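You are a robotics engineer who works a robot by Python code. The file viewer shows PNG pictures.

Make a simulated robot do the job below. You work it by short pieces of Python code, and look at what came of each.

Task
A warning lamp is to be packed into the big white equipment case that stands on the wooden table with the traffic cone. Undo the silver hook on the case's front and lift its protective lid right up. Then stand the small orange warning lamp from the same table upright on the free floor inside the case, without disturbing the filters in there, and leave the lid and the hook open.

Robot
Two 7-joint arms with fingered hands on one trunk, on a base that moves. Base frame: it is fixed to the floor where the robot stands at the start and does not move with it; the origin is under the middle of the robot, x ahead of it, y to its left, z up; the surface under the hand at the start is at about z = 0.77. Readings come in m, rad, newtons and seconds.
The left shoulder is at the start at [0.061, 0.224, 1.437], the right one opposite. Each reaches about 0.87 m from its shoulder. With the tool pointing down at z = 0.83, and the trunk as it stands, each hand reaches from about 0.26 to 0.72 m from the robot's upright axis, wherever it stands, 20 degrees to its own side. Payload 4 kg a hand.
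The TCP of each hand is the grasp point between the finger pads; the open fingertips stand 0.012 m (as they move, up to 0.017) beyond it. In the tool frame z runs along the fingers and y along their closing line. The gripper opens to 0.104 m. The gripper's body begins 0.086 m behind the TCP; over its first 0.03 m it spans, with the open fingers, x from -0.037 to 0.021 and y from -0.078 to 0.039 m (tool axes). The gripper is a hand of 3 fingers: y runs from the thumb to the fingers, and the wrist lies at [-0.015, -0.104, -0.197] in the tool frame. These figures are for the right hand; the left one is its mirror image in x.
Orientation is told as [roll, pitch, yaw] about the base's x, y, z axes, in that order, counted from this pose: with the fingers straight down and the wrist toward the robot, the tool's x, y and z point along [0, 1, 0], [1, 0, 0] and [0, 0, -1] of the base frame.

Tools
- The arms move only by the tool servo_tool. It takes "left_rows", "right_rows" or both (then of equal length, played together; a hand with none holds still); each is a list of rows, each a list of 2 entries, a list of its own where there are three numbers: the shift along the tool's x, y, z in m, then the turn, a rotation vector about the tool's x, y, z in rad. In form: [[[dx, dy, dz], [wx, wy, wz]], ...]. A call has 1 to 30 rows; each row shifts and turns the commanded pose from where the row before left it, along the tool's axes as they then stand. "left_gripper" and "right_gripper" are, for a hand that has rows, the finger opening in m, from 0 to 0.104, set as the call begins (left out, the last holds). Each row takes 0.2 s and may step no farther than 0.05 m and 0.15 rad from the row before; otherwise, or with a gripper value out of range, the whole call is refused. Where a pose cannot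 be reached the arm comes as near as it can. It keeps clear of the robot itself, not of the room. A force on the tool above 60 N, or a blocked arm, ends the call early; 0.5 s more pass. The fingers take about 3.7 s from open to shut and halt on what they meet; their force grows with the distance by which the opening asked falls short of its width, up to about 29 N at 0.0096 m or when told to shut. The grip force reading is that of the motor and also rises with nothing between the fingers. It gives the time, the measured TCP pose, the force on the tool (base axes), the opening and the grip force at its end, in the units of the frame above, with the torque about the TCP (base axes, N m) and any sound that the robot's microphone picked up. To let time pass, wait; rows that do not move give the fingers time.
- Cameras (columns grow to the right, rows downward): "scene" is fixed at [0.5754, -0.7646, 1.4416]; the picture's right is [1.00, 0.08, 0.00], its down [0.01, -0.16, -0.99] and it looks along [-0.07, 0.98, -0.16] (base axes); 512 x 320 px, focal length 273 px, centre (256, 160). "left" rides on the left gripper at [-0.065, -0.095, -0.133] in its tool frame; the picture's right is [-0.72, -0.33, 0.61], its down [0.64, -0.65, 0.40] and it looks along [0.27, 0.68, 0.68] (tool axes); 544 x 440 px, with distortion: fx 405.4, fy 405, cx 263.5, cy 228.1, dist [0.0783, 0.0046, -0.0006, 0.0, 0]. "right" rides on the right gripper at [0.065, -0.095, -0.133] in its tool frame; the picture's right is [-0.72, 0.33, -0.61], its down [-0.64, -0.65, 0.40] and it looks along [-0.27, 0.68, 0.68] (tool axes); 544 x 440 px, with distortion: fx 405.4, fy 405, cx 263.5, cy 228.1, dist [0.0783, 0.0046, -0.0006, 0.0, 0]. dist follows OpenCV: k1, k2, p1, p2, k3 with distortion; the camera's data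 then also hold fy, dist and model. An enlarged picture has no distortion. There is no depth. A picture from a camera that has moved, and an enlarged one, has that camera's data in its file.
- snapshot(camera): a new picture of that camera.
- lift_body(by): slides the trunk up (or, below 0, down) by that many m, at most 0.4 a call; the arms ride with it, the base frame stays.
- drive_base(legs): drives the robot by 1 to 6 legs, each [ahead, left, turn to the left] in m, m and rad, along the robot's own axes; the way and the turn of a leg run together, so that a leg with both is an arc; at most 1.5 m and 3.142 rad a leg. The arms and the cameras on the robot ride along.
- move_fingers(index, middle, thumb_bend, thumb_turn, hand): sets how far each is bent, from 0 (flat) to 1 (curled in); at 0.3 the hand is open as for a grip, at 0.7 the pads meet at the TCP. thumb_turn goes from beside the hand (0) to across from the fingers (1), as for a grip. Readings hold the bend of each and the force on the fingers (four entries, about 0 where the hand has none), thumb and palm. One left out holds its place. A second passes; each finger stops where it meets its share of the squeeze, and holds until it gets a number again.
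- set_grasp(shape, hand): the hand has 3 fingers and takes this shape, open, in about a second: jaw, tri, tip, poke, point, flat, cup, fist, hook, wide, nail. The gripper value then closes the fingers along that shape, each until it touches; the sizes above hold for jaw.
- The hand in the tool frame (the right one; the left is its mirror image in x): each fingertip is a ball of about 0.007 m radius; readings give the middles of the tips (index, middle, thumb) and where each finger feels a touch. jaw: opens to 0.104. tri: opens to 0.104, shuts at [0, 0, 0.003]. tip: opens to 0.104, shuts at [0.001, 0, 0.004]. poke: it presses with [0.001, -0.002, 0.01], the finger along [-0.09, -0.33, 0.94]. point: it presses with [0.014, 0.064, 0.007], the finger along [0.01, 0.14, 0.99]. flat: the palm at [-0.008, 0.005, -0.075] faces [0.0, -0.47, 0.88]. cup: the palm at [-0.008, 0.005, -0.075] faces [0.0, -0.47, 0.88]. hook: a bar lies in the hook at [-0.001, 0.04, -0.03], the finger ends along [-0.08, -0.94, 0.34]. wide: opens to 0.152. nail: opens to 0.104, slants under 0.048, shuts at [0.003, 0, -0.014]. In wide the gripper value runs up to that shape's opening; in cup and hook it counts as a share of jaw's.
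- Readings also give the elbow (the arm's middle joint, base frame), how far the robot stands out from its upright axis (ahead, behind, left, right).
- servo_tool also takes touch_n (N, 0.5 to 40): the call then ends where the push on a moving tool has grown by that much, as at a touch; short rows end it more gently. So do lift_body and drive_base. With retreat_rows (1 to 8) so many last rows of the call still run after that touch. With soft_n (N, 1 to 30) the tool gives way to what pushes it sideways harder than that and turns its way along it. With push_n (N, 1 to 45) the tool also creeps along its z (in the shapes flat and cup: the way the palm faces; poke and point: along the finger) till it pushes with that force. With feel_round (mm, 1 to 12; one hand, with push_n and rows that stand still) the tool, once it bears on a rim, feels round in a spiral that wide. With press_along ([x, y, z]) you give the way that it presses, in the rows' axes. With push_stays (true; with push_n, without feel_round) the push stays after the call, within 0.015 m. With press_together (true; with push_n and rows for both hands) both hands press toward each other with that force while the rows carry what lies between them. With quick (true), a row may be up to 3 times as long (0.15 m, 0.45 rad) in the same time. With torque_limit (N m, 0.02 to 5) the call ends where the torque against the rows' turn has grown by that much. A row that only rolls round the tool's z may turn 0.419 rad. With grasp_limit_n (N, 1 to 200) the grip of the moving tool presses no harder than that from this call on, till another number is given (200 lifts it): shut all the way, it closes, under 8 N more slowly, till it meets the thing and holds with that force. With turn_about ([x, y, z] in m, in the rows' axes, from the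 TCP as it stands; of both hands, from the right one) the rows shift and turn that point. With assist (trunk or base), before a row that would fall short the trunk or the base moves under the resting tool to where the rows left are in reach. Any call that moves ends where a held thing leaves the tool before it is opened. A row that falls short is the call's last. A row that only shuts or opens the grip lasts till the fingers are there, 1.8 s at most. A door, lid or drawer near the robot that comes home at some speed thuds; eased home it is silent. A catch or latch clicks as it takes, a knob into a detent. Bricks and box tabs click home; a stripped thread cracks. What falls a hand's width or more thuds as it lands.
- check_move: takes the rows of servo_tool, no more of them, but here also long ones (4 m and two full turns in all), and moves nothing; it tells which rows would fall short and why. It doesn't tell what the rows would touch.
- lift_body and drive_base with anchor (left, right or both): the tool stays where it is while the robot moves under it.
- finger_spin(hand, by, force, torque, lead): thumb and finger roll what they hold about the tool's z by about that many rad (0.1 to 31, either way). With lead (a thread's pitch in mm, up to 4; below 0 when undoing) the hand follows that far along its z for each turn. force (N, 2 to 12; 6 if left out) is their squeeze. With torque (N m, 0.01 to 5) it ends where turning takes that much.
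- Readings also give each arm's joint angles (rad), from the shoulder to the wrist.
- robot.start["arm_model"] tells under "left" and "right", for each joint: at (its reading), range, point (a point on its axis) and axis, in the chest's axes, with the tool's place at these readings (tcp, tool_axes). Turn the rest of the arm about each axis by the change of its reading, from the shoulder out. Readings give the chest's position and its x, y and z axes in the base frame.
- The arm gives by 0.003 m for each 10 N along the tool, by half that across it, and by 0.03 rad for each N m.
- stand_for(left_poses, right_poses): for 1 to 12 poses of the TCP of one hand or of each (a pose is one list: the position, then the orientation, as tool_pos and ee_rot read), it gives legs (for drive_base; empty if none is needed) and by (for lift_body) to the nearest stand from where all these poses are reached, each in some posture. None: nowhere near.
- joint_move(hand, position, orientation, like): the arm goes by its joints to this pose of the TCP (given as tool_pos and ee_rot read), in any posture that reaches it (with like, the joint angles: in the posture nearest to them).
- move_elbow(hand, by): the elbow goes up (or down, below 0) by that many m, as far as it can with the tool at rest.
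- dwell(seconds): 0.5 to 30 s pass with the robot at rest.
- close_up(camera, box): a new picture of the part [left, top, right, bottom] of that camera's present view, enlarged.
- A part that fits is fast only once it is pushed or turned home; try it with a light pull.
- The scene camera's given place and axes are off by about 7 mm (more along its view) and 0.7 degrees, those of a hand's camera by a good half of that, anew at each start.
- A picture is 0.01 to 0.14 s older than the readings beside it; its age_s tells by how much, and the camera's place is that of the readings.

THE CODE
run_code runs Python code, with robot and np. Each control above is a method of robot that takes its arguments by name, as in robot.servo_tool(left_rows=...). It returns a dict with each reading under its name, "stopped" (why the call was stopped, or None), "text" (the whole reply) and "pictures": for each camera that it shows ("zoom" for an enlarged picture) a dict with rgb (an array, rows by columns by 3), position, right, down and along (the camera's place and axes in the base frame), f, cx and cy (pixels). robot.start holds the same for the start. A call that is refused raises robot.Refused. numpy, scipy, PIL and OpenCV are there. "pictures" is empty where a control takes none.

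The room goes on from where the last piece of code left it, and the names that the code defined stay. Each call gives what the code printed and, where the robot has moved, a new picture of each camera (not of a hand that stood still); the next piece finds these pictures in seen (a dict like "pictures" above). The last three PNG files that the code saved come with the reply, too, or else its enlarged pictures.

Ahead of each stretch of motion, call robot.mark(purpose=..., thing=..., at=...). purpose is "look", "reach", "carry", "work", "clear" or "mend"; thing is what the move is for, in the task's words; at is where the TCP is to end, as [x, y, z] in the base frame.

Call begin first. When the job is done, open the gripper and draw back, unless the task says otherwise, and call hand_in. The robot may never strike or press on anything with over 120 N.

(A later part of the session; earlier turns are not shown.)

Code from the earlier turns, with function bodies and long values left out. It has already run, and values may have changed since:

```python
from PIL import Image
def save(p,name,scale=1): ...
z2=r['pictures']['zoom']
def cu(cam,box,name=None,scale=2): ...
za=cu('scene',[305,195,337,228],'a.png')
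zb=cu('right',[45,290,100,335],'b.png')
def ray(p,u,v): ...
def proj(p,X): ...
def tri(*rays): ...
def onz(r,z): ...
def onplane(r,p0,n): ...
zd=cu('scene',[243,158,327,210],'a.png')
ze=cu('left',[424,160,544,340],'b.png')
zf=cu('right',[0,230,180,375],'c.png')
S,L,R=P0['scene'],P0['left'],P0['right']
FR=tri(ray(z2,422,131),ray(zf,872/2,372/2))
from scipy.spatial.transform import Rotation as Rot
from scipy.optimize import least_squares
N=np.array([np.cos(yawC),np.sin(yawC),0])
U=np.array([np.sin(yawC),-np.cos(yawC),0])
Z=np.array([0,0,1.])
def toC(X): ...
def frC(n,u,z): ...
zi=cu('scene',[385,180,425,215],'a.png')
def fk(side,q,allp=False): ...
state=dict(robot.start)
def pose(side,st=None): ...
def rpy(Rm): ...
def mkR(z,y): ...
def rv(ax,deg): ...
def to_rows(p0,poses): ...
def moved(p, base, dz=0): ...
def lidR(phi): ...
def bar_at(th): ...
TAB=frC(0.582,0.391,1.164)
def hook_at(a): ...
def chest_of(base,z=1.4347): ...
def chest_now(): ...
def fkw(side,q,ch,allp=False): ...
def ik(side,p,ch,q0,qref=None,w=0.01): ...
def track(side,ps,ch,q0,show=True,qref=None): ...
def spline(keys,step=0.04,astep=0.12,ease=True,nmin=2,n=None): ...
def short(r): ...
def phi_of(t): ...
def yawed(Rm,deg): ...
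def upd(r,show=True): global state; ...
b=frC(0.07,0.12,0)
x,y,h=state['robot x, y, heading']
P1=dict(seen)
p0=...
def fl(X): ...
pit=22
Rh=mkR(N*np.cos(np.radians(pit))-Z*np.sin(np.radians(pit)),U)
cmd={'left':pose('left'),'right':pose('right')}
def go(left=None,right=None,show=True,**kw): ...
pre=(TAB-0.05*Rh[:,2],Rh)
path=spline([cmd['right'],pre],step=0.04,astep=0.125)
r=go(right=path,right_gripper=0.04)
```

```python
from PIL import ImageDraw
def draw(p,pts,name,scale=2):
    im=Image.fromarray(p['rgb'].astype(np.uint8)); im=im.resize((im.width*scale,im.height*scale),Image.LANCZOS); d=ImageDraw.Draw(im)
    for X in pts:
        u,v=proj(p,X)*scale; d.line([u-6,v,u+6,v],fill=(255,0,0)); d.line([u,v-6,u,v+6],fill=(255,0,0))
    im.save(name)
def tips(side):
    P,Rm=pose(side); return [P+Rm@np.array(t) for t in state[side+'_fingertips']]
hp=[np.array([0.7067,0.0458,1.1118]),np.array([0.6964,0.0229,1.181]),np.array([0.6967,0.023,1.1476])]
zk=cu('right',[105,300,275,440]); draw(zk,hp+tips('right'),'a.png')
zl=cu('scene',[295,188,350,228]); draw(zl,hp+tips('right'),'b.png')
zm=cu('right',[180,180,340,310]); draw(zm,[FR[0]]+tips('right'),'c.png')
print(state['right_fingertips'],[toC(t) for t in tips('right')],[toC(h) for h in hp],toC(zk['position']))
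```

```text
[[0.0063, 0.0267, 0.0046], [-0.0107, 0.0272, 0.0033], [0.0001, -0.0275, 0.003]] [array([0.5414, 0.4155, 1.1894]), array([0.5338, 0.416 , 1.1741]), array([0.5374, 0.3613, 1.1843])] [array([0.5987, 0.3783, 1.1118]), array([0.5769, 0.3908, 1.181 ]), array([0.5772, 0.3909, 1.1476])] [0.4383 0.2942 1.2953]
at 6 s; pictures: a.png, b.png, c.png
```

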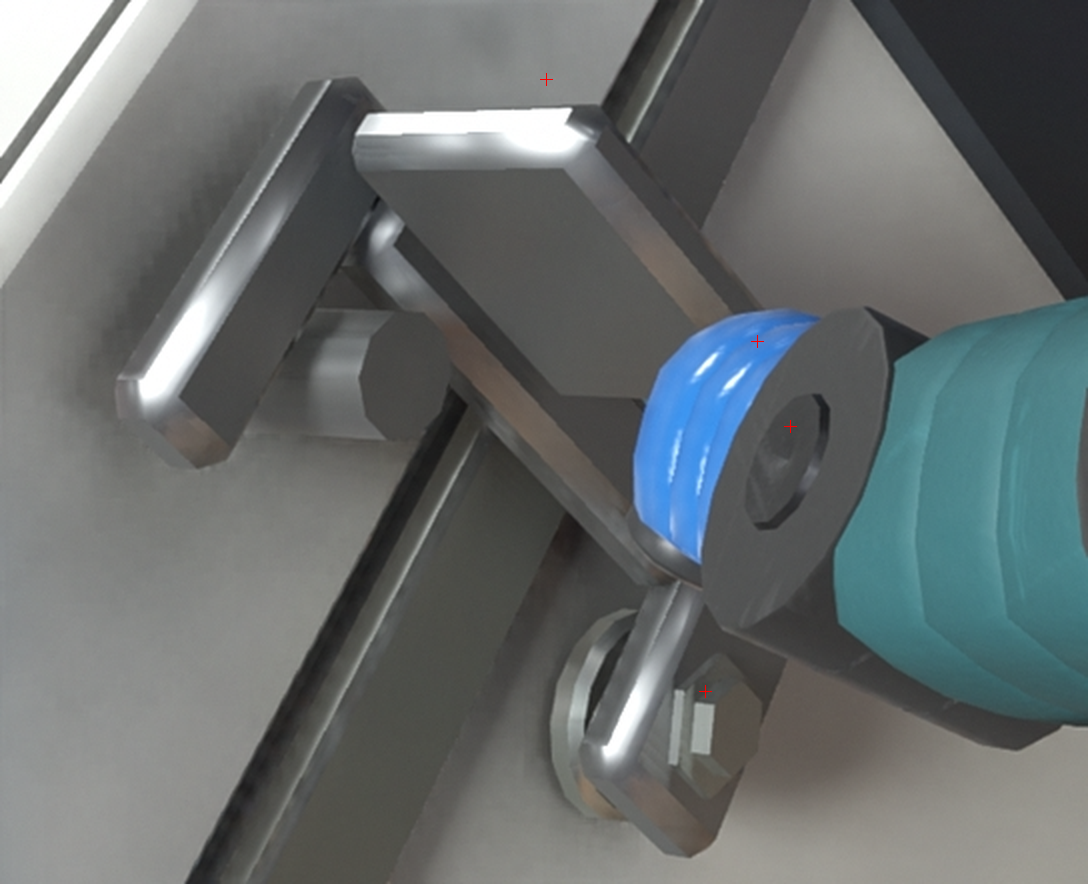

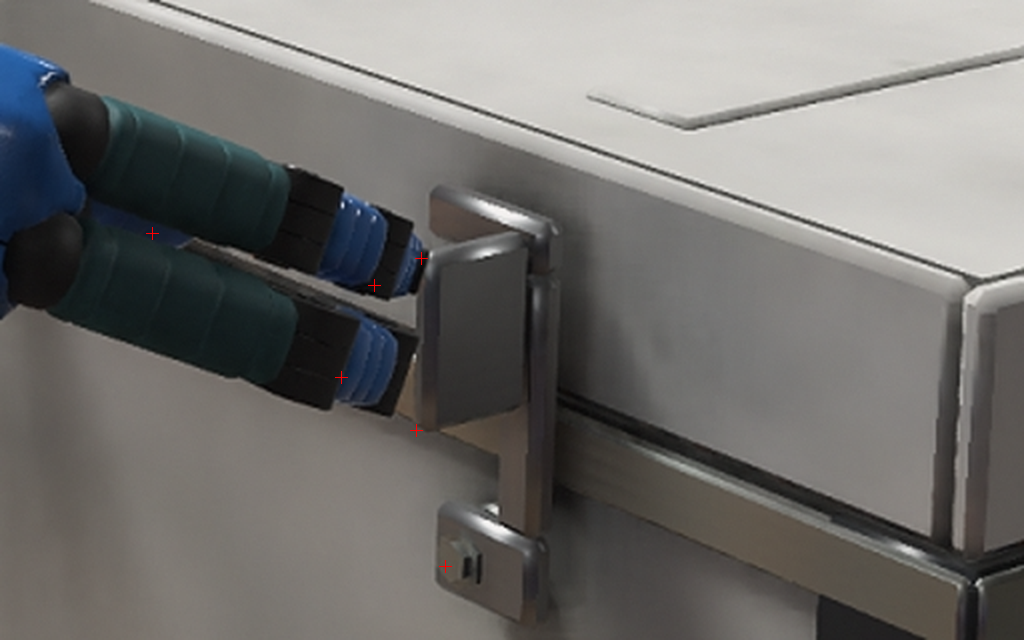

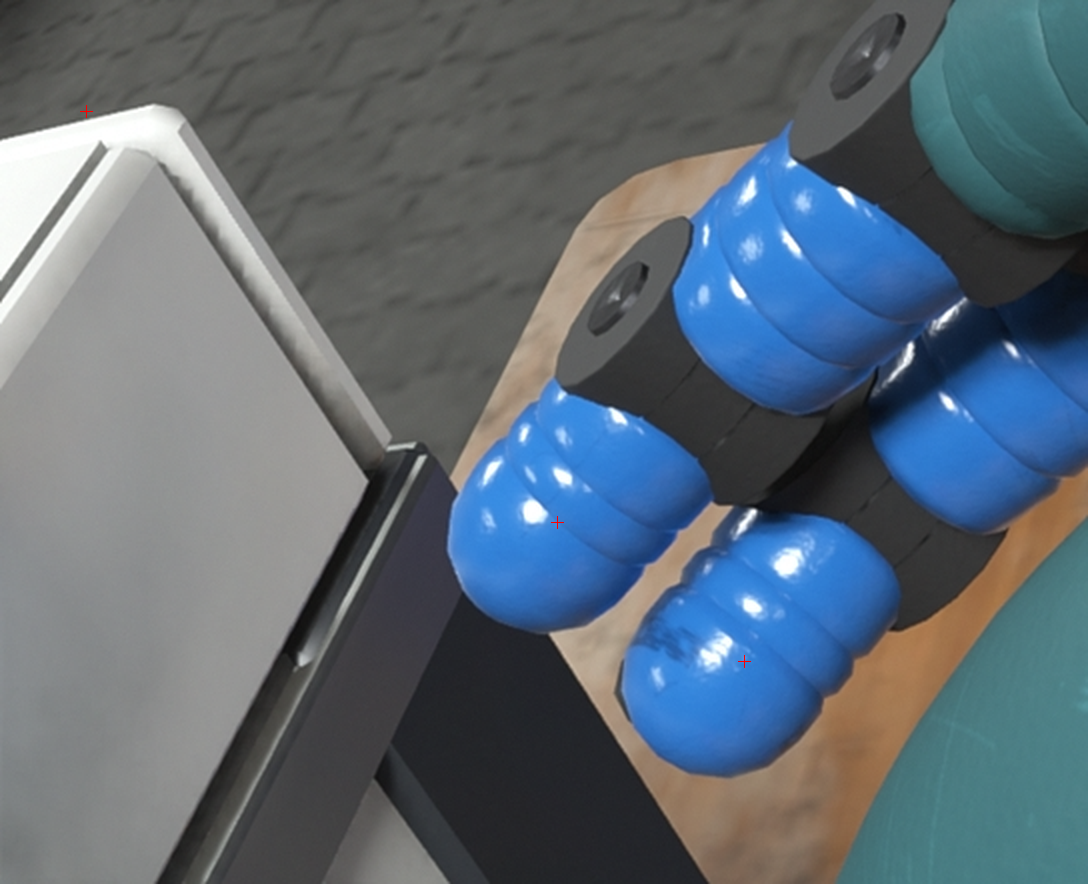

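```python
OBS=[]  # (point, cam, view, picture, u, v, sigma_px)
def ob(pt,cam,view,p,u,v,s=1.5): OBS.append((pt,cam,view,p,u,v,s))
for pt,p,u,v in [('bolt',za,235,274),('tabT',za,219,87.5),('tabB',za,217.5,191.5),('FR',z2,422,131),('rimFR',z2,425,252),('FL',zd,61,88),('BL',zd,365,48),('BR',zi,325,102),('HL',zd,189,170),('rib1',zd,180,111.5),('rib2',zd,442,75),('rimFL',zd,49,156)]: ob(pt,'scene','s',p,u,v,2)
for pt,p,u,v in [('bolt',zb,144,286),('tabT',zb,369,310),('tabB',zb,296,367.5),('pin',zb,247,197.5)]: ob(pt,'right','r0',p,u,v,4)
for pt,p,u,v in [('FR',zf,436,186),('rimFR',zf,412.5,226.5),('BR',R,141,138)]: ob(pt,'right','r0',p,u,v,1.5)
ob('BR','right','r1',P1['right'],68.5,153,1.5)
for pt,p,u,v in [('bolt',zk,367.5,362.5),('tabT',zk,291,67.5),('pin',zk,202.5,187.5),('FR',zm,53,73),('rimFR',zm,212.5,224)]: ob(pt,'right','r2',p,u,v,3)
for pt,p,u,v in [('FL',ze,371,348.5),('BL',L,291,257),('HL',ze,486,66.5),('rib1',ze,385,126.5),('rib2',ze,20,84.5),('rimFL',ze,407.5,395)]: ob(pt,'left','l0',p,u,v,1.5)
ob('BR','left','l1',P1['left'],411,41,1.5); ob('BL','left','l1',P1['left'],295,337,1.5)
KNOWN={'ti2':tips('right')[0],'tm2':tips('right')[1]}
ob('ti2','right',None,zm,271.5,269,5); ob('tm2','right',None,zm,361,340,5)
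def corr(p,c,v=None):
    Rc=np.column_stack([p['right'],p['down'],p['along']]); q=dict(p)
    c=np.array(c)+(0 if v is None else v)
    q['position']=p['position']+Rc@c[:3]; Rn=Rc@Rot.from_rotvec(c[3:]).as_matrix()
    q['right'],q['down'],q['along']=Rn.T; return q
def bundle(extra=None):
    global CAM,PT,VIEW
    names=sorted({o[0] for o in OBS}-set(KNOWN)); views=sorted({o[2] for o in OBS if o[2] not in(None,'s')}); cams=['scene','right','left']
    X0=np.array([tri(*[ray(o[3],o[4],o[5]) for o in OBS if o[0]==n])[0] for n in names])
    def un(x): return dict(zip(cams,x[:18].reshape(3,6))),dict(zip(views,x[18:18+6*len(views)].reshape(-1,6))),{**dict(zip(names,x[18+6*len(views):].reshape(-1,3))),**KNOWN}
    def f(x):
        C,V,X=un(x); res=[]
        for pt,cam,view,p,u,v,s in OBS: res+=list((proj(corr(p,C[cam],V.get(view)),X[pt])-[u,v])/s)
        res+=list(C['scene']/[.004,.004,.007,.007,.007,.007])
        for k in('right','left'): res+=list(C[k]/[.0025,.0025,.004,.004,.004,.004])
        for v in V.values(): res+=list(v/[.0007,.0007,.0007,.0015,.0015,.0015])
        res+=[(X['FL'][2]-X['FR'][2])/.001,(X['BL'][2]-X['BR'][2])/.002,(X['FR'][2]-X['BR'][2])/.002,(X['rimFL'][2]-X['rimFR'][2])/.001]
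        if extra: res+=extra(X)
        return np.array(res)
    s=least_squares(f,np.r_[np.zeros(18+6*len(views)),X0.ravel()],x_scale=0.003)
    CAM,VIEW,PT=un(s.x); print('cost',s.cost,len(s.fun)); 
    for k in CAM: print(k,CAM[k])
    for k in names: print(k,toC(PT[k]))
bundle()
d=PT['FR']-PT['FL']; print(np.degrees(np.arctan2(d[1],d[0])))
```

```text
cost 7.702104877926178 122
scene [ 0.0004  0.0023 -0.01   -0.0002 -0.0055  0.0015]
right [ 0.001  -0.0019 -0.0008 -0.0038  0.0003  0.0015]
left [-0.001  -0.      0.0015 -0.0004 -0.0026  0.0001]
BL [ 0.9077 -0.0573  1.1897]
BR [0.9123 0.4861 1.1896]
FL [ 0.6164 -0.0527  1.1908]
FR [0.6185 0.4793 1.1909]
HL [0.6122 0.1144 1.1669]
bolt [0.5973 0.3783 1.1074]
pin [0.5963 0.3779 1.1628]
rib1 [0.6417 0.0627 1.1923]
rib2 [0.8798 0.0628 1.1916]
rimFL [ 0.6098 -0.0604  1.1393]
rimFR [0.6124 0.4885 1.1396]
tabB [0.5759 0.3908 1.1434]
tabT [0.5757 0.3908 1.1768]
-53.77744317566346
at 6 s; pictures: none, as the robot has not moved
```

```python
PIV=frC(0.60,0.3782,1.1074); TAB=frC(0.582,0.3908,1.162)
cmd['right']=pose('right')
path=spline([cmd['right'],(TAB,Rh)],n=5)
r=go(right=path,right_gripper=0.028)
zl=cu('scene',[295,188,350,228],'b.png')
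zk=cu('right',[170,220,350,370],'a.png')
```

```text
stopped: None t 7.6 base [0.1222, -0.0531, -0.0] chest [0.1291, -0.0504, 1.4289]
left C [ 0.6354 -0.0389  1.5773] F [ 0.4 -0.5 -0.8] T [-0.    0.02  0.01] open 0.1036 gf 0.1 ff [0.1, 0.1, 0.1, 0.0, 0.0, 0.1] q [-0.45  1.78  1.39  1.71  1.81 -1.82  0.3 ] elb [ 0.44 -0.27  1.53]
right C [0.5827 0.3887 1.1609] F [ 0.4  0.1 -0.5] T [-0.01  0.   -0.01] open 0.0269 gf 0.2 ff [0.1, 0.0, 0.0, 0.0, 0.1, 0.1] q [ 1.7   0.21 -2.09  1.81 -2.75  1.62  0.68] elb [0.31 0.48 1.46]
   right joints allow a turn about the tool's z of : [4.887, -0.698]
right err [ 0.0007 -0.0021 -0.0011] [0.    0.008 0.002]
at 8 s; pictures: scene, right, b.png, a.png
```

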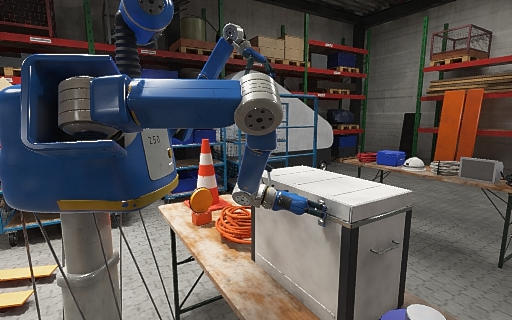

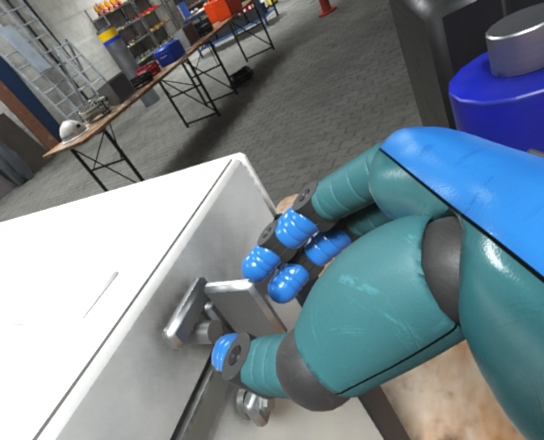

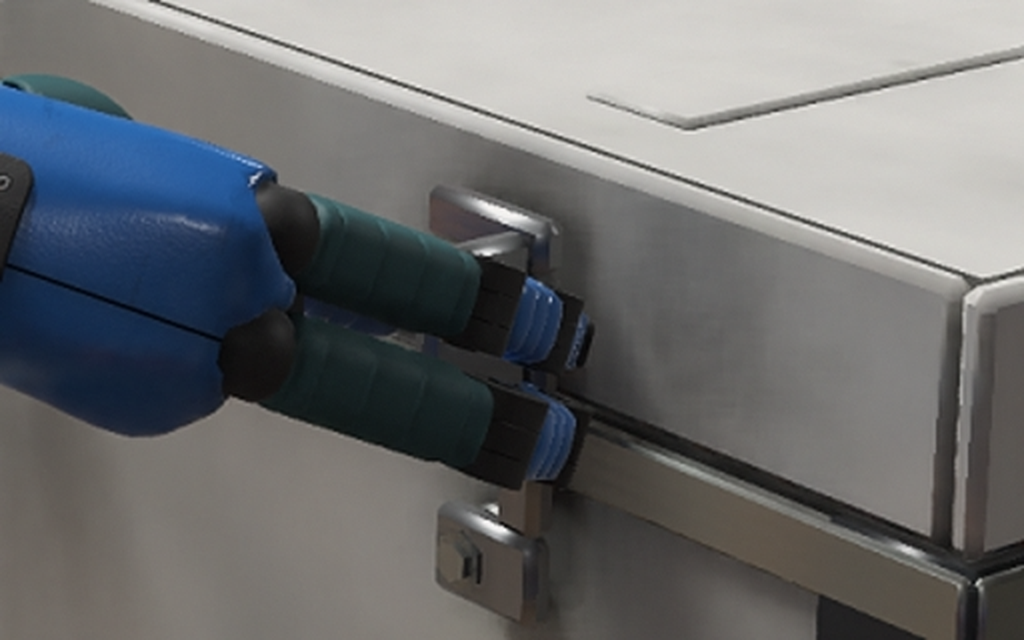

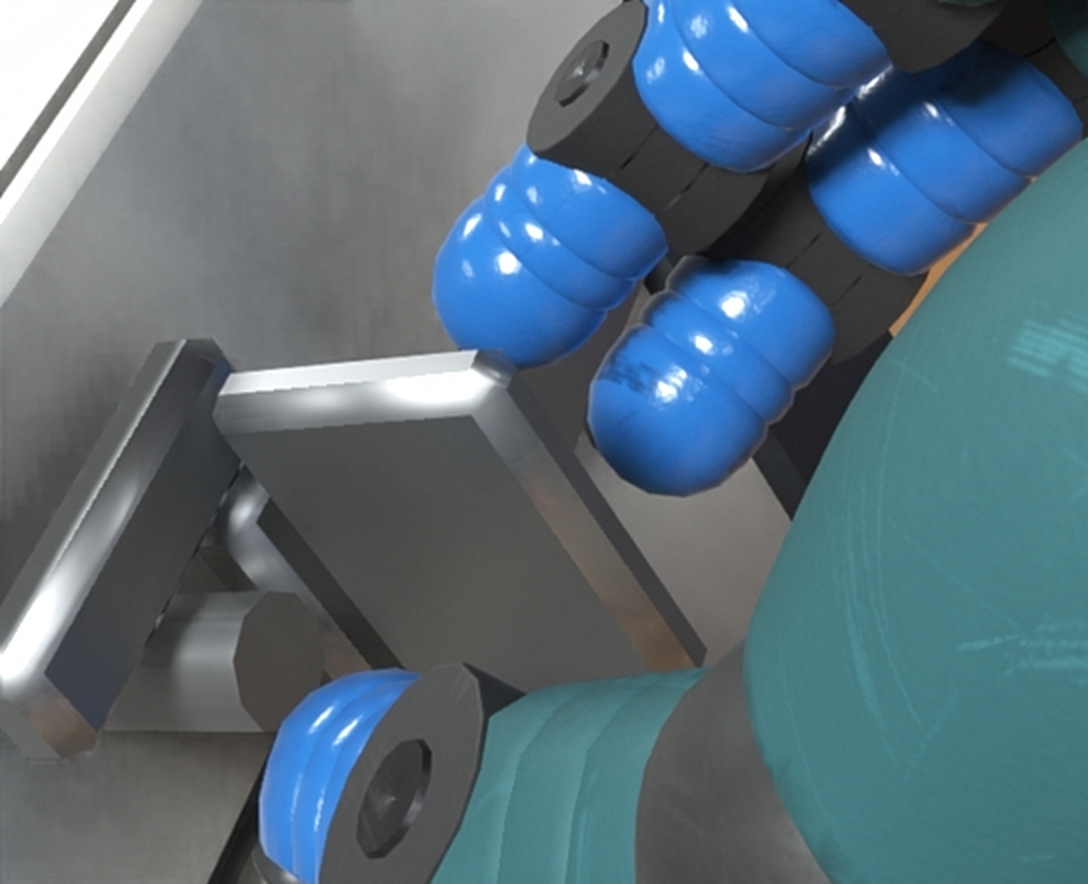

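```python
cmd['right']=pose('right')
Pg=cmd['right'][0]+0.0015*U
r=go(right=[(Pg,cmd['right'][1])]*4,right_gripper=0.0,grasp_limit_n=12)
print(state['right_fingertips'])
G0=pose('right'); cmd['right']=G0
def hook_at(a):
    Rr=rv(N,a); return PIV+Rr@(G0[0]-PIV), Rr@G0[1]
print(short(robot.check_move(right_rows=to_rows(G0,[hook_at(a) for a in range(5,121,5)]))))
if np.linalg.norm(state['right_contact_force'])<8 and state['right_opening']>0.001:
    robot.mark(purpose='work',thing='silver hook',at=fl(hook_at(90)[0]))
    r=go(right=[hook_at(a) for a in (3,8,13.5,19,24.5,30,35)],touch_n=12)
zl=cu('scene',[295,188,350,228],'b.png')
```

```text
stopped: None t 9.5 base [0.1222, -0.0531, -0.0] chest [0.1291, -0.0495, 1.4296]
left C [ 0.6355 -0.0382  1.5773] F [-0.3  1.  -0.1] T [0.   0.   0.01] open 0.1036 gf 0.1 ff [0.1, 0.0, 0.0, 0.0, 0.1, 0.0] q [-0.45  1.78  1.39  1.71  1.81 -1.82  0.3 ] elb [ 0.44 -0.27  1.52]
right C [0.5817 0.3923 1.1621] F [2.6 2.2 1. ] T [-0.01 -0.03 -0.02] open 0.0032 gf 12.1 ff [8.5, 3.4, 0.0, 0.0, 9.8, 0.0] q [ 1.7   0.21 -2.09  1.81 -2.75  1.62  0.68] elb [0.31 0.48 1.46]
   left_mean force : [0.04, 0.23, -0.13]
   right_mean force : [0.46, -0.6, 0.2]
   right_touch : [[0.0058, 0.0016, 0.0043], [-0.0118, 0.0023, 0.0027], [0.0003, -0.0047, 0.0024]]
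   right joints allow a turn about the tool's z of : [4.887, -0.698]
right err [-0.001   0.0021  0.0012] [ 0.     0.001 -0.002]
[[0.0057, 0.0058, 0.0039], [-0.0107, 0.007, 0.0027], [-0.0005, -0.0105, 0.0021]]
every row is in reach
stopped: None t 11.5 base [0.1222, -0.0531, -0.0] chest [0.1296, -0.0495, 1.4296]
left C [ 0.6351 -0.0382  1.576 ] F [-0.2 -0.9  0. ] T [ 0.   -0.04  0.  ] open 0.1036 gf 0.0 ff [0.0, 0.1, 0.0, 0.0, 0.1, 0.0] q [-0.45  1.78  1.39  1.7   1.81 -1.82  0.3 ] elb [ 0.44 -0.27  1.52]
right C [0.5822 0.4199 1.1433] F [1.7 0.2 1.5] T [0.04 0.01 0.02] open 0.003 gf 11.6 ff [7.6, 2.9, 0.0, 0.1, 10.8, 0.0] q [ 1.58  0.53 -1.96  1.89 -2.81  1.15  0.88] elb [0.25 0.57 1.46]
   right_touch : [[0.0057, 0.0015, 0.0043], [-0.0124, 0.0007, 0.0031], [-0.0001, -0.0056, 0.0024]]
   right joints allow a turn about the tool's z of : [4.887, -0.698]
right err [ 0.0005 -0.0013 -0.0008] [-0.002 -0.009 -0.007]
at 12 s; pictures: scene, right, b.png
```

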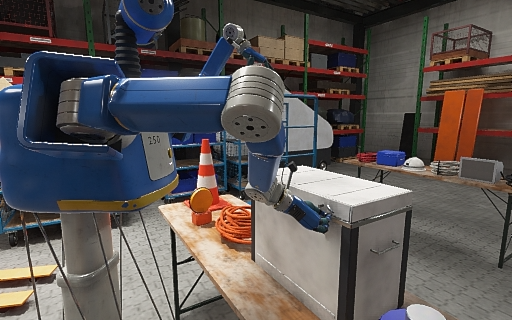

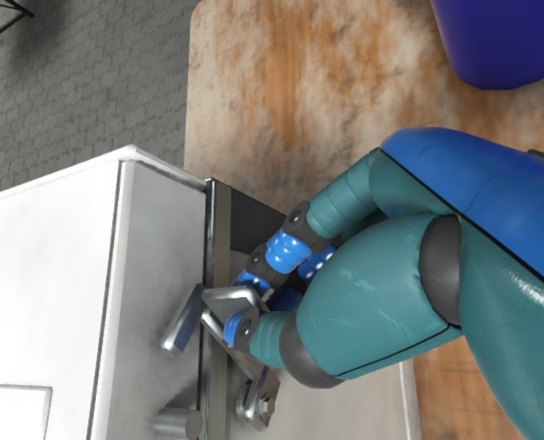

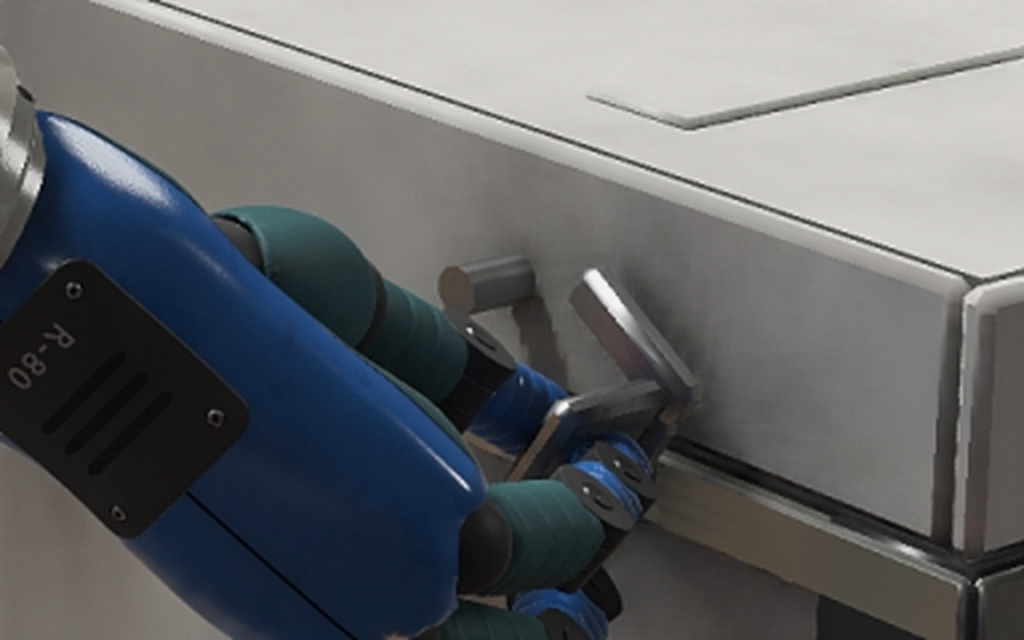

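```python
r=go(right=[hook_at(a) for a in np.arange(40,91,5)],touch_n=6)
zl=cu('scene',[295,188,360,238],'b.png')
```

```text
stopped: stopped in row 11 (right hand): the force on the tool changed by as much as was asked; the commanded pose now lies on the row's line, as far along as the tool got t 14.5 base [0.1222, -0.0531, -0.0] chest [0.1289, -0.0525, 1.4295]
left C [ 0.6346 -0.0381  1.5762] F [0.8 0.7 0.3] T [0.02 0.02 0.  ] open 0.1036 gf 0.1 ff [0.0, 0.0, 0.1, 0.1, 0.0, 0.1] q [-0.45  1.78  1.38  1.7   1.81 -1.82  0.29] elb [ 0.44 -0.28  1.52]
right C [0.5816 0.4331 1.1008] F [-0.6  2.4  2.3] T [ 0.02  0.   -0.01] open 0.0015 gf 12.2 ff [5.5, 3.3, 0.0, 0.1, 11.2, 0.0] q [ 1.12  0.77 -1.57  1.71 -2.66  0.34  0.84] elb [0.14 0.63 1.35]
   right_touch : [[0.0056, -0.0014, 0.0042], [-0.0111, 0.0018, 0.0033], [0.0013, -0.0071, 0.0024]]
   right joints allow a turn about the tool's z of : [2.618, -0.175]
   stopped in row 11 (right hand) : the force on the tool changed by as much as was asked; the commanded pose now lies on the row's line, as far along as the tool got
right err [-0.0001  0.0002  0.0075] [-0.045 -0.    -0.004]
at 15 s; pictures: scene, right, b.png
```

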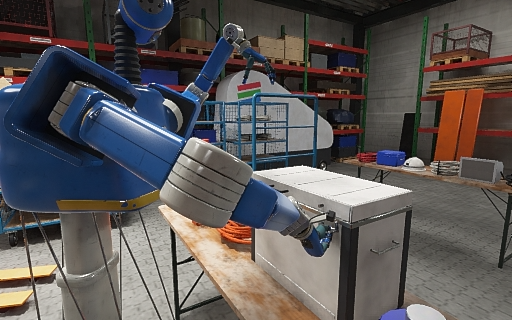

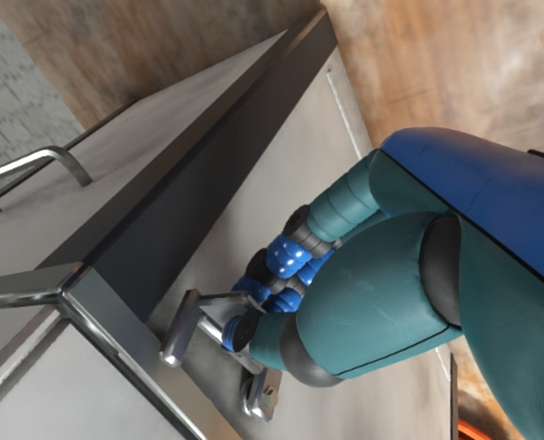

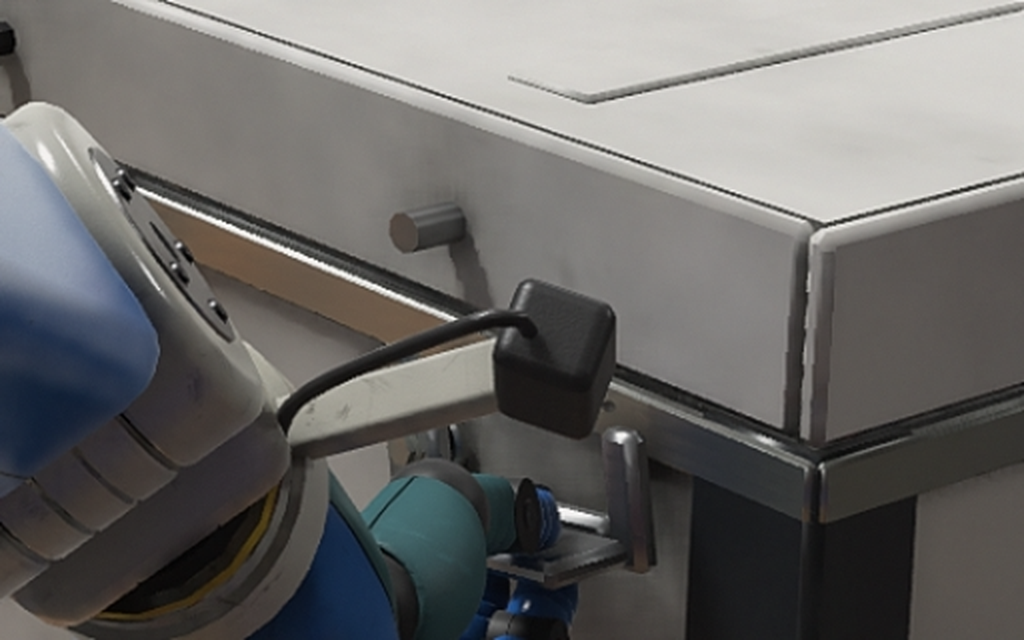

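```python
P,Rm=pose('right'); cmd['right']=(P,Rm)
park=(frC(0.33,0.47,1.03),rv(N,-20)@rv(-U,12)@Rm)
path=spline([(P,Rm),(P-0.06*Rm[:,2],Rm),park],step=0.04)
print(len(path),short(robot.check_move(right_rows=to_rows(cmd['right'],path))))
track('right',path[::2],chest_now(),state['right_joint angles'])
if 'every row' in short(robot.check_move(right_rows=to_rows(cmd['right'],path))):
    robot.mark(purpose='clear',thing='silver hook',at=fl(park[0]))
    r=go(right=[(P,Rm)]*4+path,right_gripper=0.035)
    zl=cu('scene',[295,188,360,238],'b.png')
```

```text
9 every row is in reach
[ 1.1   0.8  -1.57  1.75 -2.67  0.33  0.84] 0.0 elb [0.13 0.64 1.35] wr [0.38 0.49 1.21]
[ 1.01  0.98 -1.55  1.92 -2.74  0.34  0.83] 0.0 elb [0.07 0.65 1.36] wr [0.32 0.51 1.21]
[ 0.9   1.11 -1.53  2.08 -2.81  0.46  0.77] 0.0 elb [0.02 0.66 1.36] wr [0.26 0.51 1.21]
[ 0.55  1.16 -1.27  2.21 -2.81  0.69  0.48] 0.0 elb [-0.05  0.64  1.31] wr [0.2  0.49 1.2 ]
[ 0.11  1.06 -0.89  2.26 -2.81  0.85  0.13] 0.001 elb [-0.12  0.59  1.26] wr [0.17 0.47 1.18]
stopped: None t 18.5 base [0.1222, -0.0531, -0.0] chest [0.1269, -0.0531, 1.4286]
left C [ 0.6322 -0.0392  1.5768] F [0.6 0.4 0.4] T [-0.01 -0.02  0.05] open 0.1036 gf 0.1 ff [0.0, 0.1, 0.0, 0.0, 0.0, 0.0] q [-0.45  1.78  1.38  1.7   1.81 -1.82  0.29] elb [ 0.44 -0.27  1.52]
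right C [0.3295 0.4694 1.0294] F [-0.   0.4  0.3] T [ 0.   -0.04  0.05] open 0.0354 gf 0.0 ff [0.0, 0.1, 0.0, 0.0, 0.1, 0.0] q [ 0.2   1.12 -1.    2.27 -2.86  0.83  0.24] elb [-0.11  0.6   1.27]
   right joints allow a turn about the tool's z of : [5.061, 0.0]
right err [-0.0005 -0.0006 -0.0006] [-0.005  0.    -0.003]
at 18 s; pictures: scene, right, b.png
```

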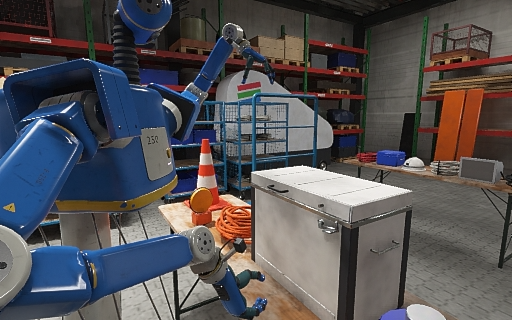

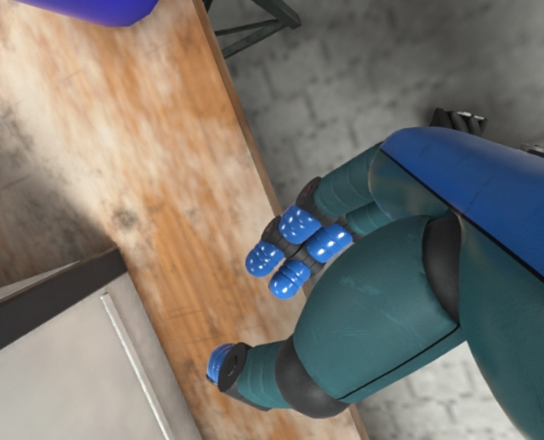

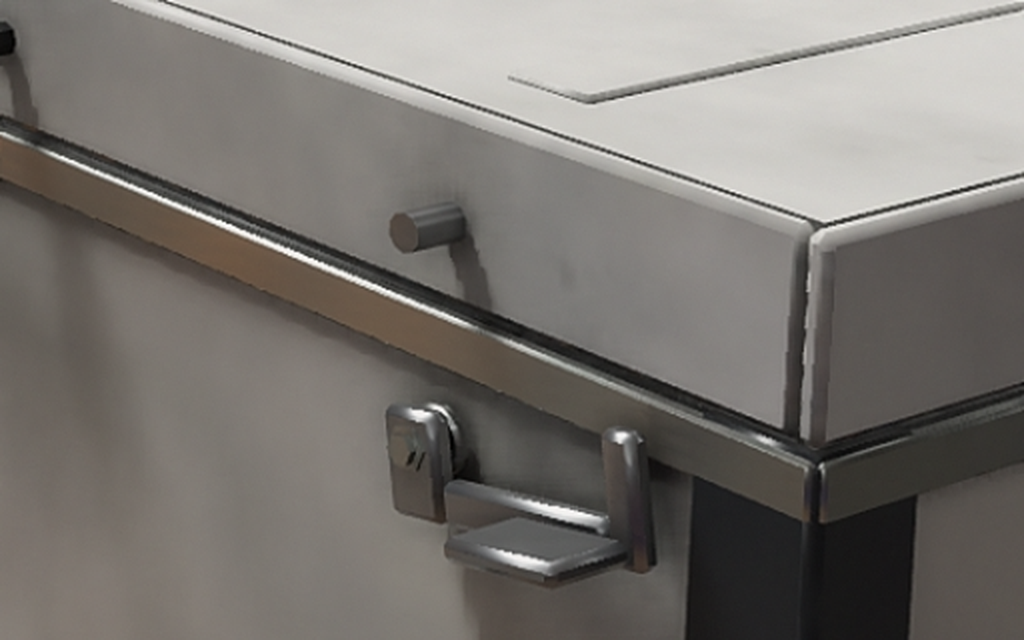

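```python
def cs(p): return corr(p,CAM['scene'])
for nm,uv in dict(lfoot=(378,340),rfoot=(553,405),lcorner=(303,355),rcorner=(470,417),mid=(385,390)).items():
    print(nm,toC(onz(ray(cs(zd),uv[0]/2,uv[1]/2),1.167)))
BAR=frC(0.582,0.159,1.167); HINGE=frC(0.915,0.159,1.142)
def handpts(side,p,op=0.04):
    sx=-1 if side=='left' else 1; h=op/2+0.007
    pts=[([0.006,h,0.004],.008),([-0.011,h,0.004],.008),([0,-h,0.003],.008),([0.006,h+0.02,-0.01],.011),([-0.014,h+0.02,-0.01],.011),([0,-h-0.012,-0.005],.011),([0,-0.045,-0.05],.016),([0,-0.04,-0.09],.022),([-0.005,0.02,-0.075],.028),([-0.005,-0.02,-0.105],.03),([0,-0.055,-0.14],.035),([0.065,-0.095,-0.133],.022),([0,-0.104,-0.197],.055)]
    return [(p[0]+p[1]@(np.array(a)*[sx,1,1]),r) for a,r in pts]
def boxd(X,lo,hi):
    c=toC(X); d=np.maximum(np.array(lo)-c,c-np.array(hi)); return np.linalg.norm(np.maximum(d,0))+min(d.max(),0)
p0=pose('left'); cmd['left']=p0
pre=(BAR-0.05*lidR(12)[:,2],lidR(12))
for mids in ([(frC(0.76,-0.08,1.40),yawed(lidR(45),10))],
             [(frC(0.76,-0.06,1.42),yawed(lidR(45),10)),(frC(0.60,0.11,1.25),yawed(lidR(18),3))],
             [(frC(0.75,-0.03,1.42),yawed(lidR(42),5)),(frC(0.60,0.12,1.255),yawed(lidR(18),2))]):
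    path=spline([p0]+mids+[pre],step=0.04)
    ps=path+[(bar_at(t),lidR(phi_of(t))) for t in range(0,121,15)]
    print(len(path),short(robot.check_move(left_rows=to_rows(p0,ps[:30]))))
    print(np.round([min(boxd(X,[0.609,-0.06,0.77],[0.92,0.49,1.193])-r for X,r in handpts('left',p)) for p in path],3))
```

```text
lfoot [0.6122 0.1147 1.167 ]
rfoot [0.6128 0.2045 1.167 ]
lcorner [0.5814 0.1173 1.167 ]
rcorner [0.584  0.2018 1.167 ]
mid [0.5798 0.1645 1.167 ]
24 every row is in reach
[0.368 0.359 0.345 0.326 0.307 0.289 0.269 0.249 0.228 0.207 0.186 0.164
 0.143 0.122 0.1   0.079 0.057 0.035 0.013 0.006 0.029 0.042 0.053 0.059]
25 left hand would fall short: row 17, 18, 19, 20, 21, 22, 23, 24, 25, 26, 27, 28, 29 (row 17: joint 1, 4, 6 at its end (1 is at the shoulder); short by 0.009 m and 0.017 rad; another posture of the arm reaches the last pose; with assist the robot looks for a place from which the rows are in reach)
[0.369 0.361 0.35  0.335 0.319 0.304 0.287 0.27  0.251 0.233 0.213 0.194
 0.173 0.153 0.131 0.109 0.087 0.065 0.042 0.024 0.024 0.041 0.049 0.055
 0.059]
24 left hand would fall short: row 17, 18, 19, 20, 21, 22, 23, 24, 25, 26, 27, 28 (row 17: joint 1, 4, 6 at its end (1 is at the shoulder); short by 0.039 m and 0.052 rad; another posture of the arm reaches the last pose; with assist the robot looks for a place from which the rows are in reach)
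[0.369 0.361 0.349 0.333 0.317 0.301 0.283 0.264 0.245 0.226 0.206 0.186
 0.165 0.143 0.121 0.098 0.074 0.05  0.029 0.026 0.04  0.05  0.055 0.059]
at 18 s; pictures: scene
```

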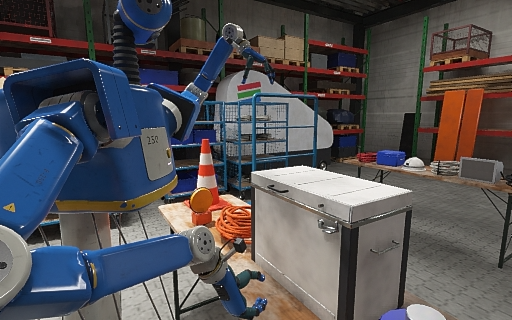

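```python
import itertools,time
t0=time.time(); res=[]
for n1,u1,ph1,y1,(n2,u2,z2_),ph2 in itertools.product((0.78,),(-0.06,-0.11),(45,55),(10,),((0.60,0.09,1.26),(0.61,0.12,1.27),(0.63,0.06,1.28)),(5,15)):
    mids=[(frC(n1,u1,1.40),yawed(lidR(ph1),y1)),(frC(n2,u2,z2_),yawed(lidR(ph2),10))]
    path=spline([p0]+mids+[pre],step=0.04)
    ps=path+[(bar_at(t),lidR(phi_of(t))) for t in (0,40,80,115)]
    s=short(robot.check_move(left_rows=to_rows(p0,ps[:30])))
    c=min(min(boxd(X,[0.609,-0.06,0.77],[0.92,0.49,1.193])-r for X,r in handpts('left',p)) for p in path)
    print(n1,u1,ph1,y1,(n2,u2,z2_),ph2,len(path),round(c,3),s[:60])
print(time.time()-t0)
```

```text
0.78 -0.06 45 10 (0.6, 0.09, 1.26) 5 25 0.022 every row is in reach
0.78 -0.06 45 10 (0.6, 0.09, 1.26) 15 25 0.027 every row is in reach
0.78 -0.06 45 10 (0.61, 0.12, 1.27) 5 25 0.024 every row is in reach
0.78 -0.06 45 10 (0.61, 0.12, 1.27) 15 25 0.028 every row is in reach
0.78 -0.06 45 10 (0.63, 0.06, 1.28) 5 25 0.017 every row is in reach
0.78 -0.06 45 10 (0.63, 0.06, 1.28) 15 25 0.022 every row is in reach
0.78 -0.06 55 10 (0.6, 0.09, 1.26) 5 24 0.022 every row is in reach
0.78 -0.06 55 10 (0.6, 0.09, 1.26) 15 23 0.028 left hand would fall short: row 15, 16, 17, 18, 19, 20, 21, 
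0.78 -0.06 55 10 (0.61, 0.12, 1.27) 5 24 0.024 every row is in reach
0.78 -0.06 55 10 (0.61, 0.12, 1.27) 15 24 0.029 every row is in reach
0.78 -0.06 55 10 (0.63, 0.06, 1.28) 5 25 0.017 every row is in reach
0.78 -0.06 55 10 (0.63, 0.06, 1.28) 15 24 0.021 every row is in reach
0.78 -0.11 45 10 (0.6, 0.09, 1.26) 5 26 0.022 every row is in reach
0.78 -0.11 45 10 (0.6, 0.09, 1.26) 15 26 0.027 every row is in reach
0.78 -0.11 45 10 (0.61, 0.12, 1.27) 5 26 0.024 every row is in reach
0.78 -0.11 45 10 (0.61, 0.12, 1.27) 15 26 0.028 every row is in reach
0.78 -0.11 45 10 (0.63, 0.06, 1.28) 5 25 0.017 every row is in reach
0.78 -0.11 45 10 (0.63, 0.06, 1.28) 15 25 0.022 every row is in reach
0.78 -0.11 55 10 (0.6, 0.09, 1.26) 5 24 0.022 every row is in reach
0.78 -0.11 55 10 (0.6, 0.09, 1.26) 15 24 0.028 left hand would fall short: row 16, 17, 18, 19, 20, 21, 22, 
0.78 -0.11 55 10 (0.61, 0.12, 1.27) 5 25 0.024 every row is in reach
0.78 -0.11 55 10 (0.61, 0.12, 1.27) 15 25 0.028 every row is in reach
0.78 -0.11 55 10 (0.63, 0.06, 1.28) 5 25 0.017 every row is in reach
0.78 -0.11 55 10 (0.63, 0.06, 1.28) 15 24 0.022 left hand would fall short: row 16 (row 16: joint 4 at its e
3.3476414680480957
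at 18 s; pictures: scene
```

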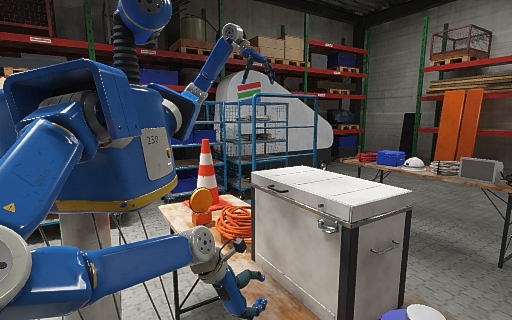

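```python
mids=[(frC(0.78,-0.07,1.40),yawed(lidR(45),10)),(frC(0.605,0.12,1.275),yawed(lidR(12),10))]
path=spline([p0]+mids+[pre],step=0.04)
ps=path+[(bar_at(t),lidR(phi_of(t))) for t in (0,40,80,115)]
s=short(robot.check_move(left_rows=to_rows(p0,ps[:30]))); print(s,len(path))
print(min(min(boxd(X,[0.609,-0.06,0.77],[0.92,0.49,1.193])-r for X,r in handpts('left',p)) for p in path))
if 'every row' in s:
    robot.mark(purpose='reach',thing='protective lid',at=fl(BAR))
    r=go(left=path,left_gripper=0.04)
    zn=cu('left',[230,180,480,440]); draw(corr(zn,CAM['left']),[BAR,PT['HL']]+tips('left'),'a.png')
    zo=cu('scene',[235,165,315,215]); draw(cs(zo),[BAR,PT['HL']]+tips('left'),'b.png')
```

```text
every row is in reach 25
0.03298701240597594
stopped: None t 24.8 base [0.1222, -0.0531, -0.0] chest [0.1283, -0.0549, 1.4277]
left C [0.5322 0.1598 1.1775] F [-1.   0.2  0.4] T [-0.03 -0.03  0.02] open 0.0402 gf 0.1 ff [0.1, 0.0, 0.1, 0.0, 0.1, 0.0] q [-0.1   0.66 -1.    2.14 -1.75 -1.7   1.56] elb [ 0.35 -0.17  1.16]
right C [0.3302 0.4705 1.0279] F [ 0.1  0.8 -0.1] T [-0.02  0.02 -0.02] open 0.0354 gf 0.0 ff [0.1, 0.0, 0.0, 0.0, 0.1, 0.0] q [ 0.2   1.12 -1.    2.27 -2.86  0.83  0.24] elb [-0.11  0.6   1.27]
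   left joints allow a turn about the tool's z of : [1.222, -2.094]
left err [-0.0008  0.0008  0.0001] [ 0.003  0.002 -0.002]
at 25 s; pictures: scene, left, a.png, b.png
```

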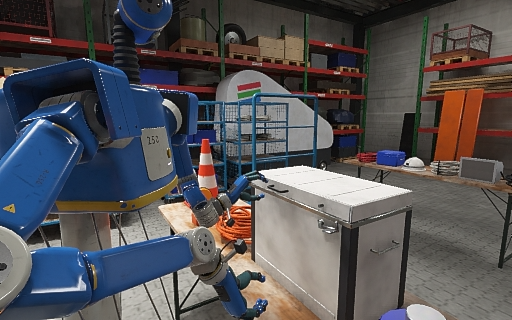

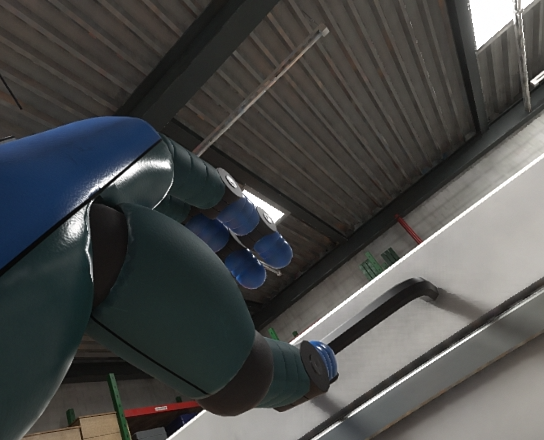

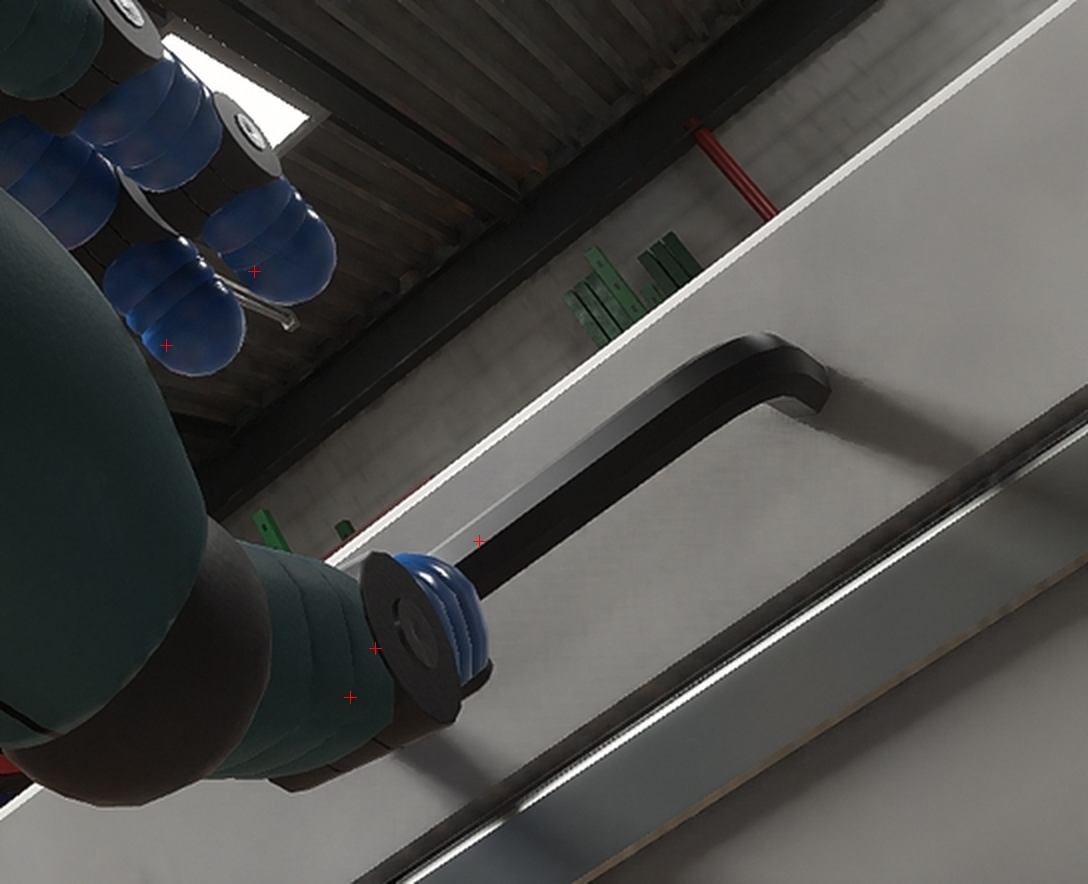

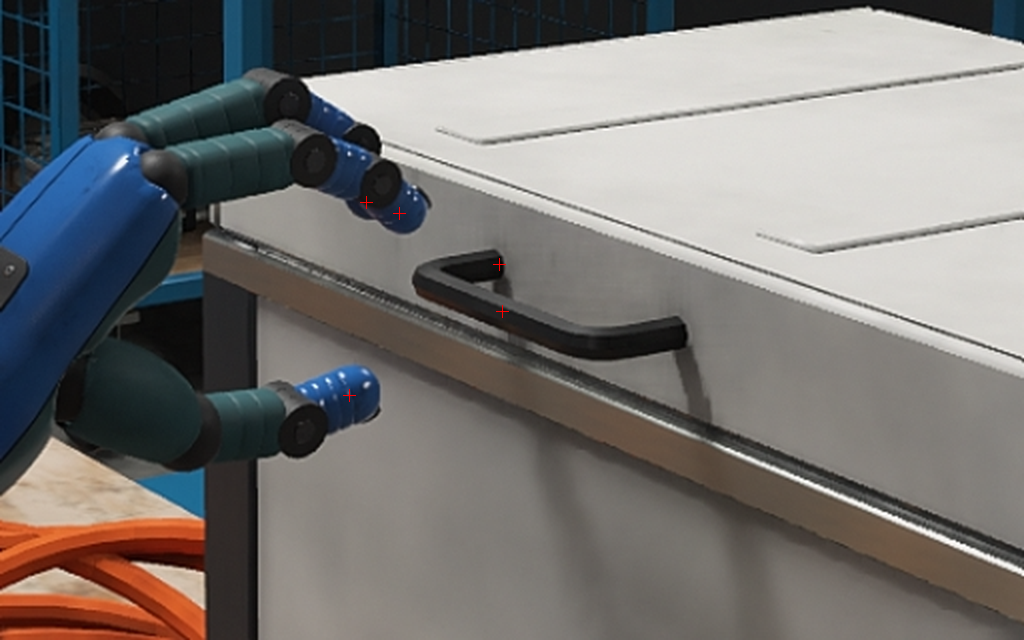

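```python
KNOWN.update({'li':tips('left')[0],'lm':tips('left')[1],'lt':tips('left')[2]})
ob('li','left',None,zn,284/2,253/2,3); ob('lm','left',None,zn,194/2,326/2,3)
ob('li','scene','s',zo,405/2,212/2,2); ob('lt','scene','s',zo,358/2,389/2,2)
ob('HR','scene','s',zo,684/2,332/2,2); ob('HR','left','l2',zn,815/2,393/2,4)
bundle()
# bar line from the two cameras
def plane(p,a,b):
    o,d1=ray(p,*a); _,d2=ray(p,*b); n=np.cross(d1,d2); return n/np.linalg.norm(n),o
n1,o1=plane(corr(zn,CAM['left'],VIEW['l2']),(475/2,565/2),(690/2,402/2)); n2,o2=plane(cs(zo),(435/2,286/2),(560/2,338/2))
B=np.linalg.solve(np.array([n1,n2,U]),[n1@o1,n2@o2,0.16]); print('bar',toC(B))
```

```text
cost 13.104329030535162 140
scene [ 0.0001  0.0024 -0.0144 -0.0006 -0.0063  0.0017]
right [ 0.0012 -0.0018 -0.0012 -0.0037 -0.      0.0012]
left [-0.005   0.0021  0.0005 -0.0014 -0.001   0.0009]
BL [ 0.9102 -0.0611  1.1881]
BR [0.9143 0.4863 1.1882]
FL [ 0.6174 -0.0565  1.1895]
FR [0.6187 0.4796 1.1898]
HL [0.6132 0.1116 1.1652]
HR [0.6146 0.2023 1.1644]
bolt [0.5974 0.3783 1.1059]
pin [0.5964 0.3779 1.1616]
rib1 [0.6428 0.0596 1.1908]
rib2 [0.8821 0.0597 1.19  ]
rimFL [ 0.6107 -0.0643  1.1378]
rimFR [0.6126 0.4889 1.1382]
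tabB [0.5759 0.3908 1.142 ]
tabT [0.5757 0.3908 1.1757]
bar [0.5816 0.16   1.1649]
at 25 s; pictures: none, as the robot has not moved
```

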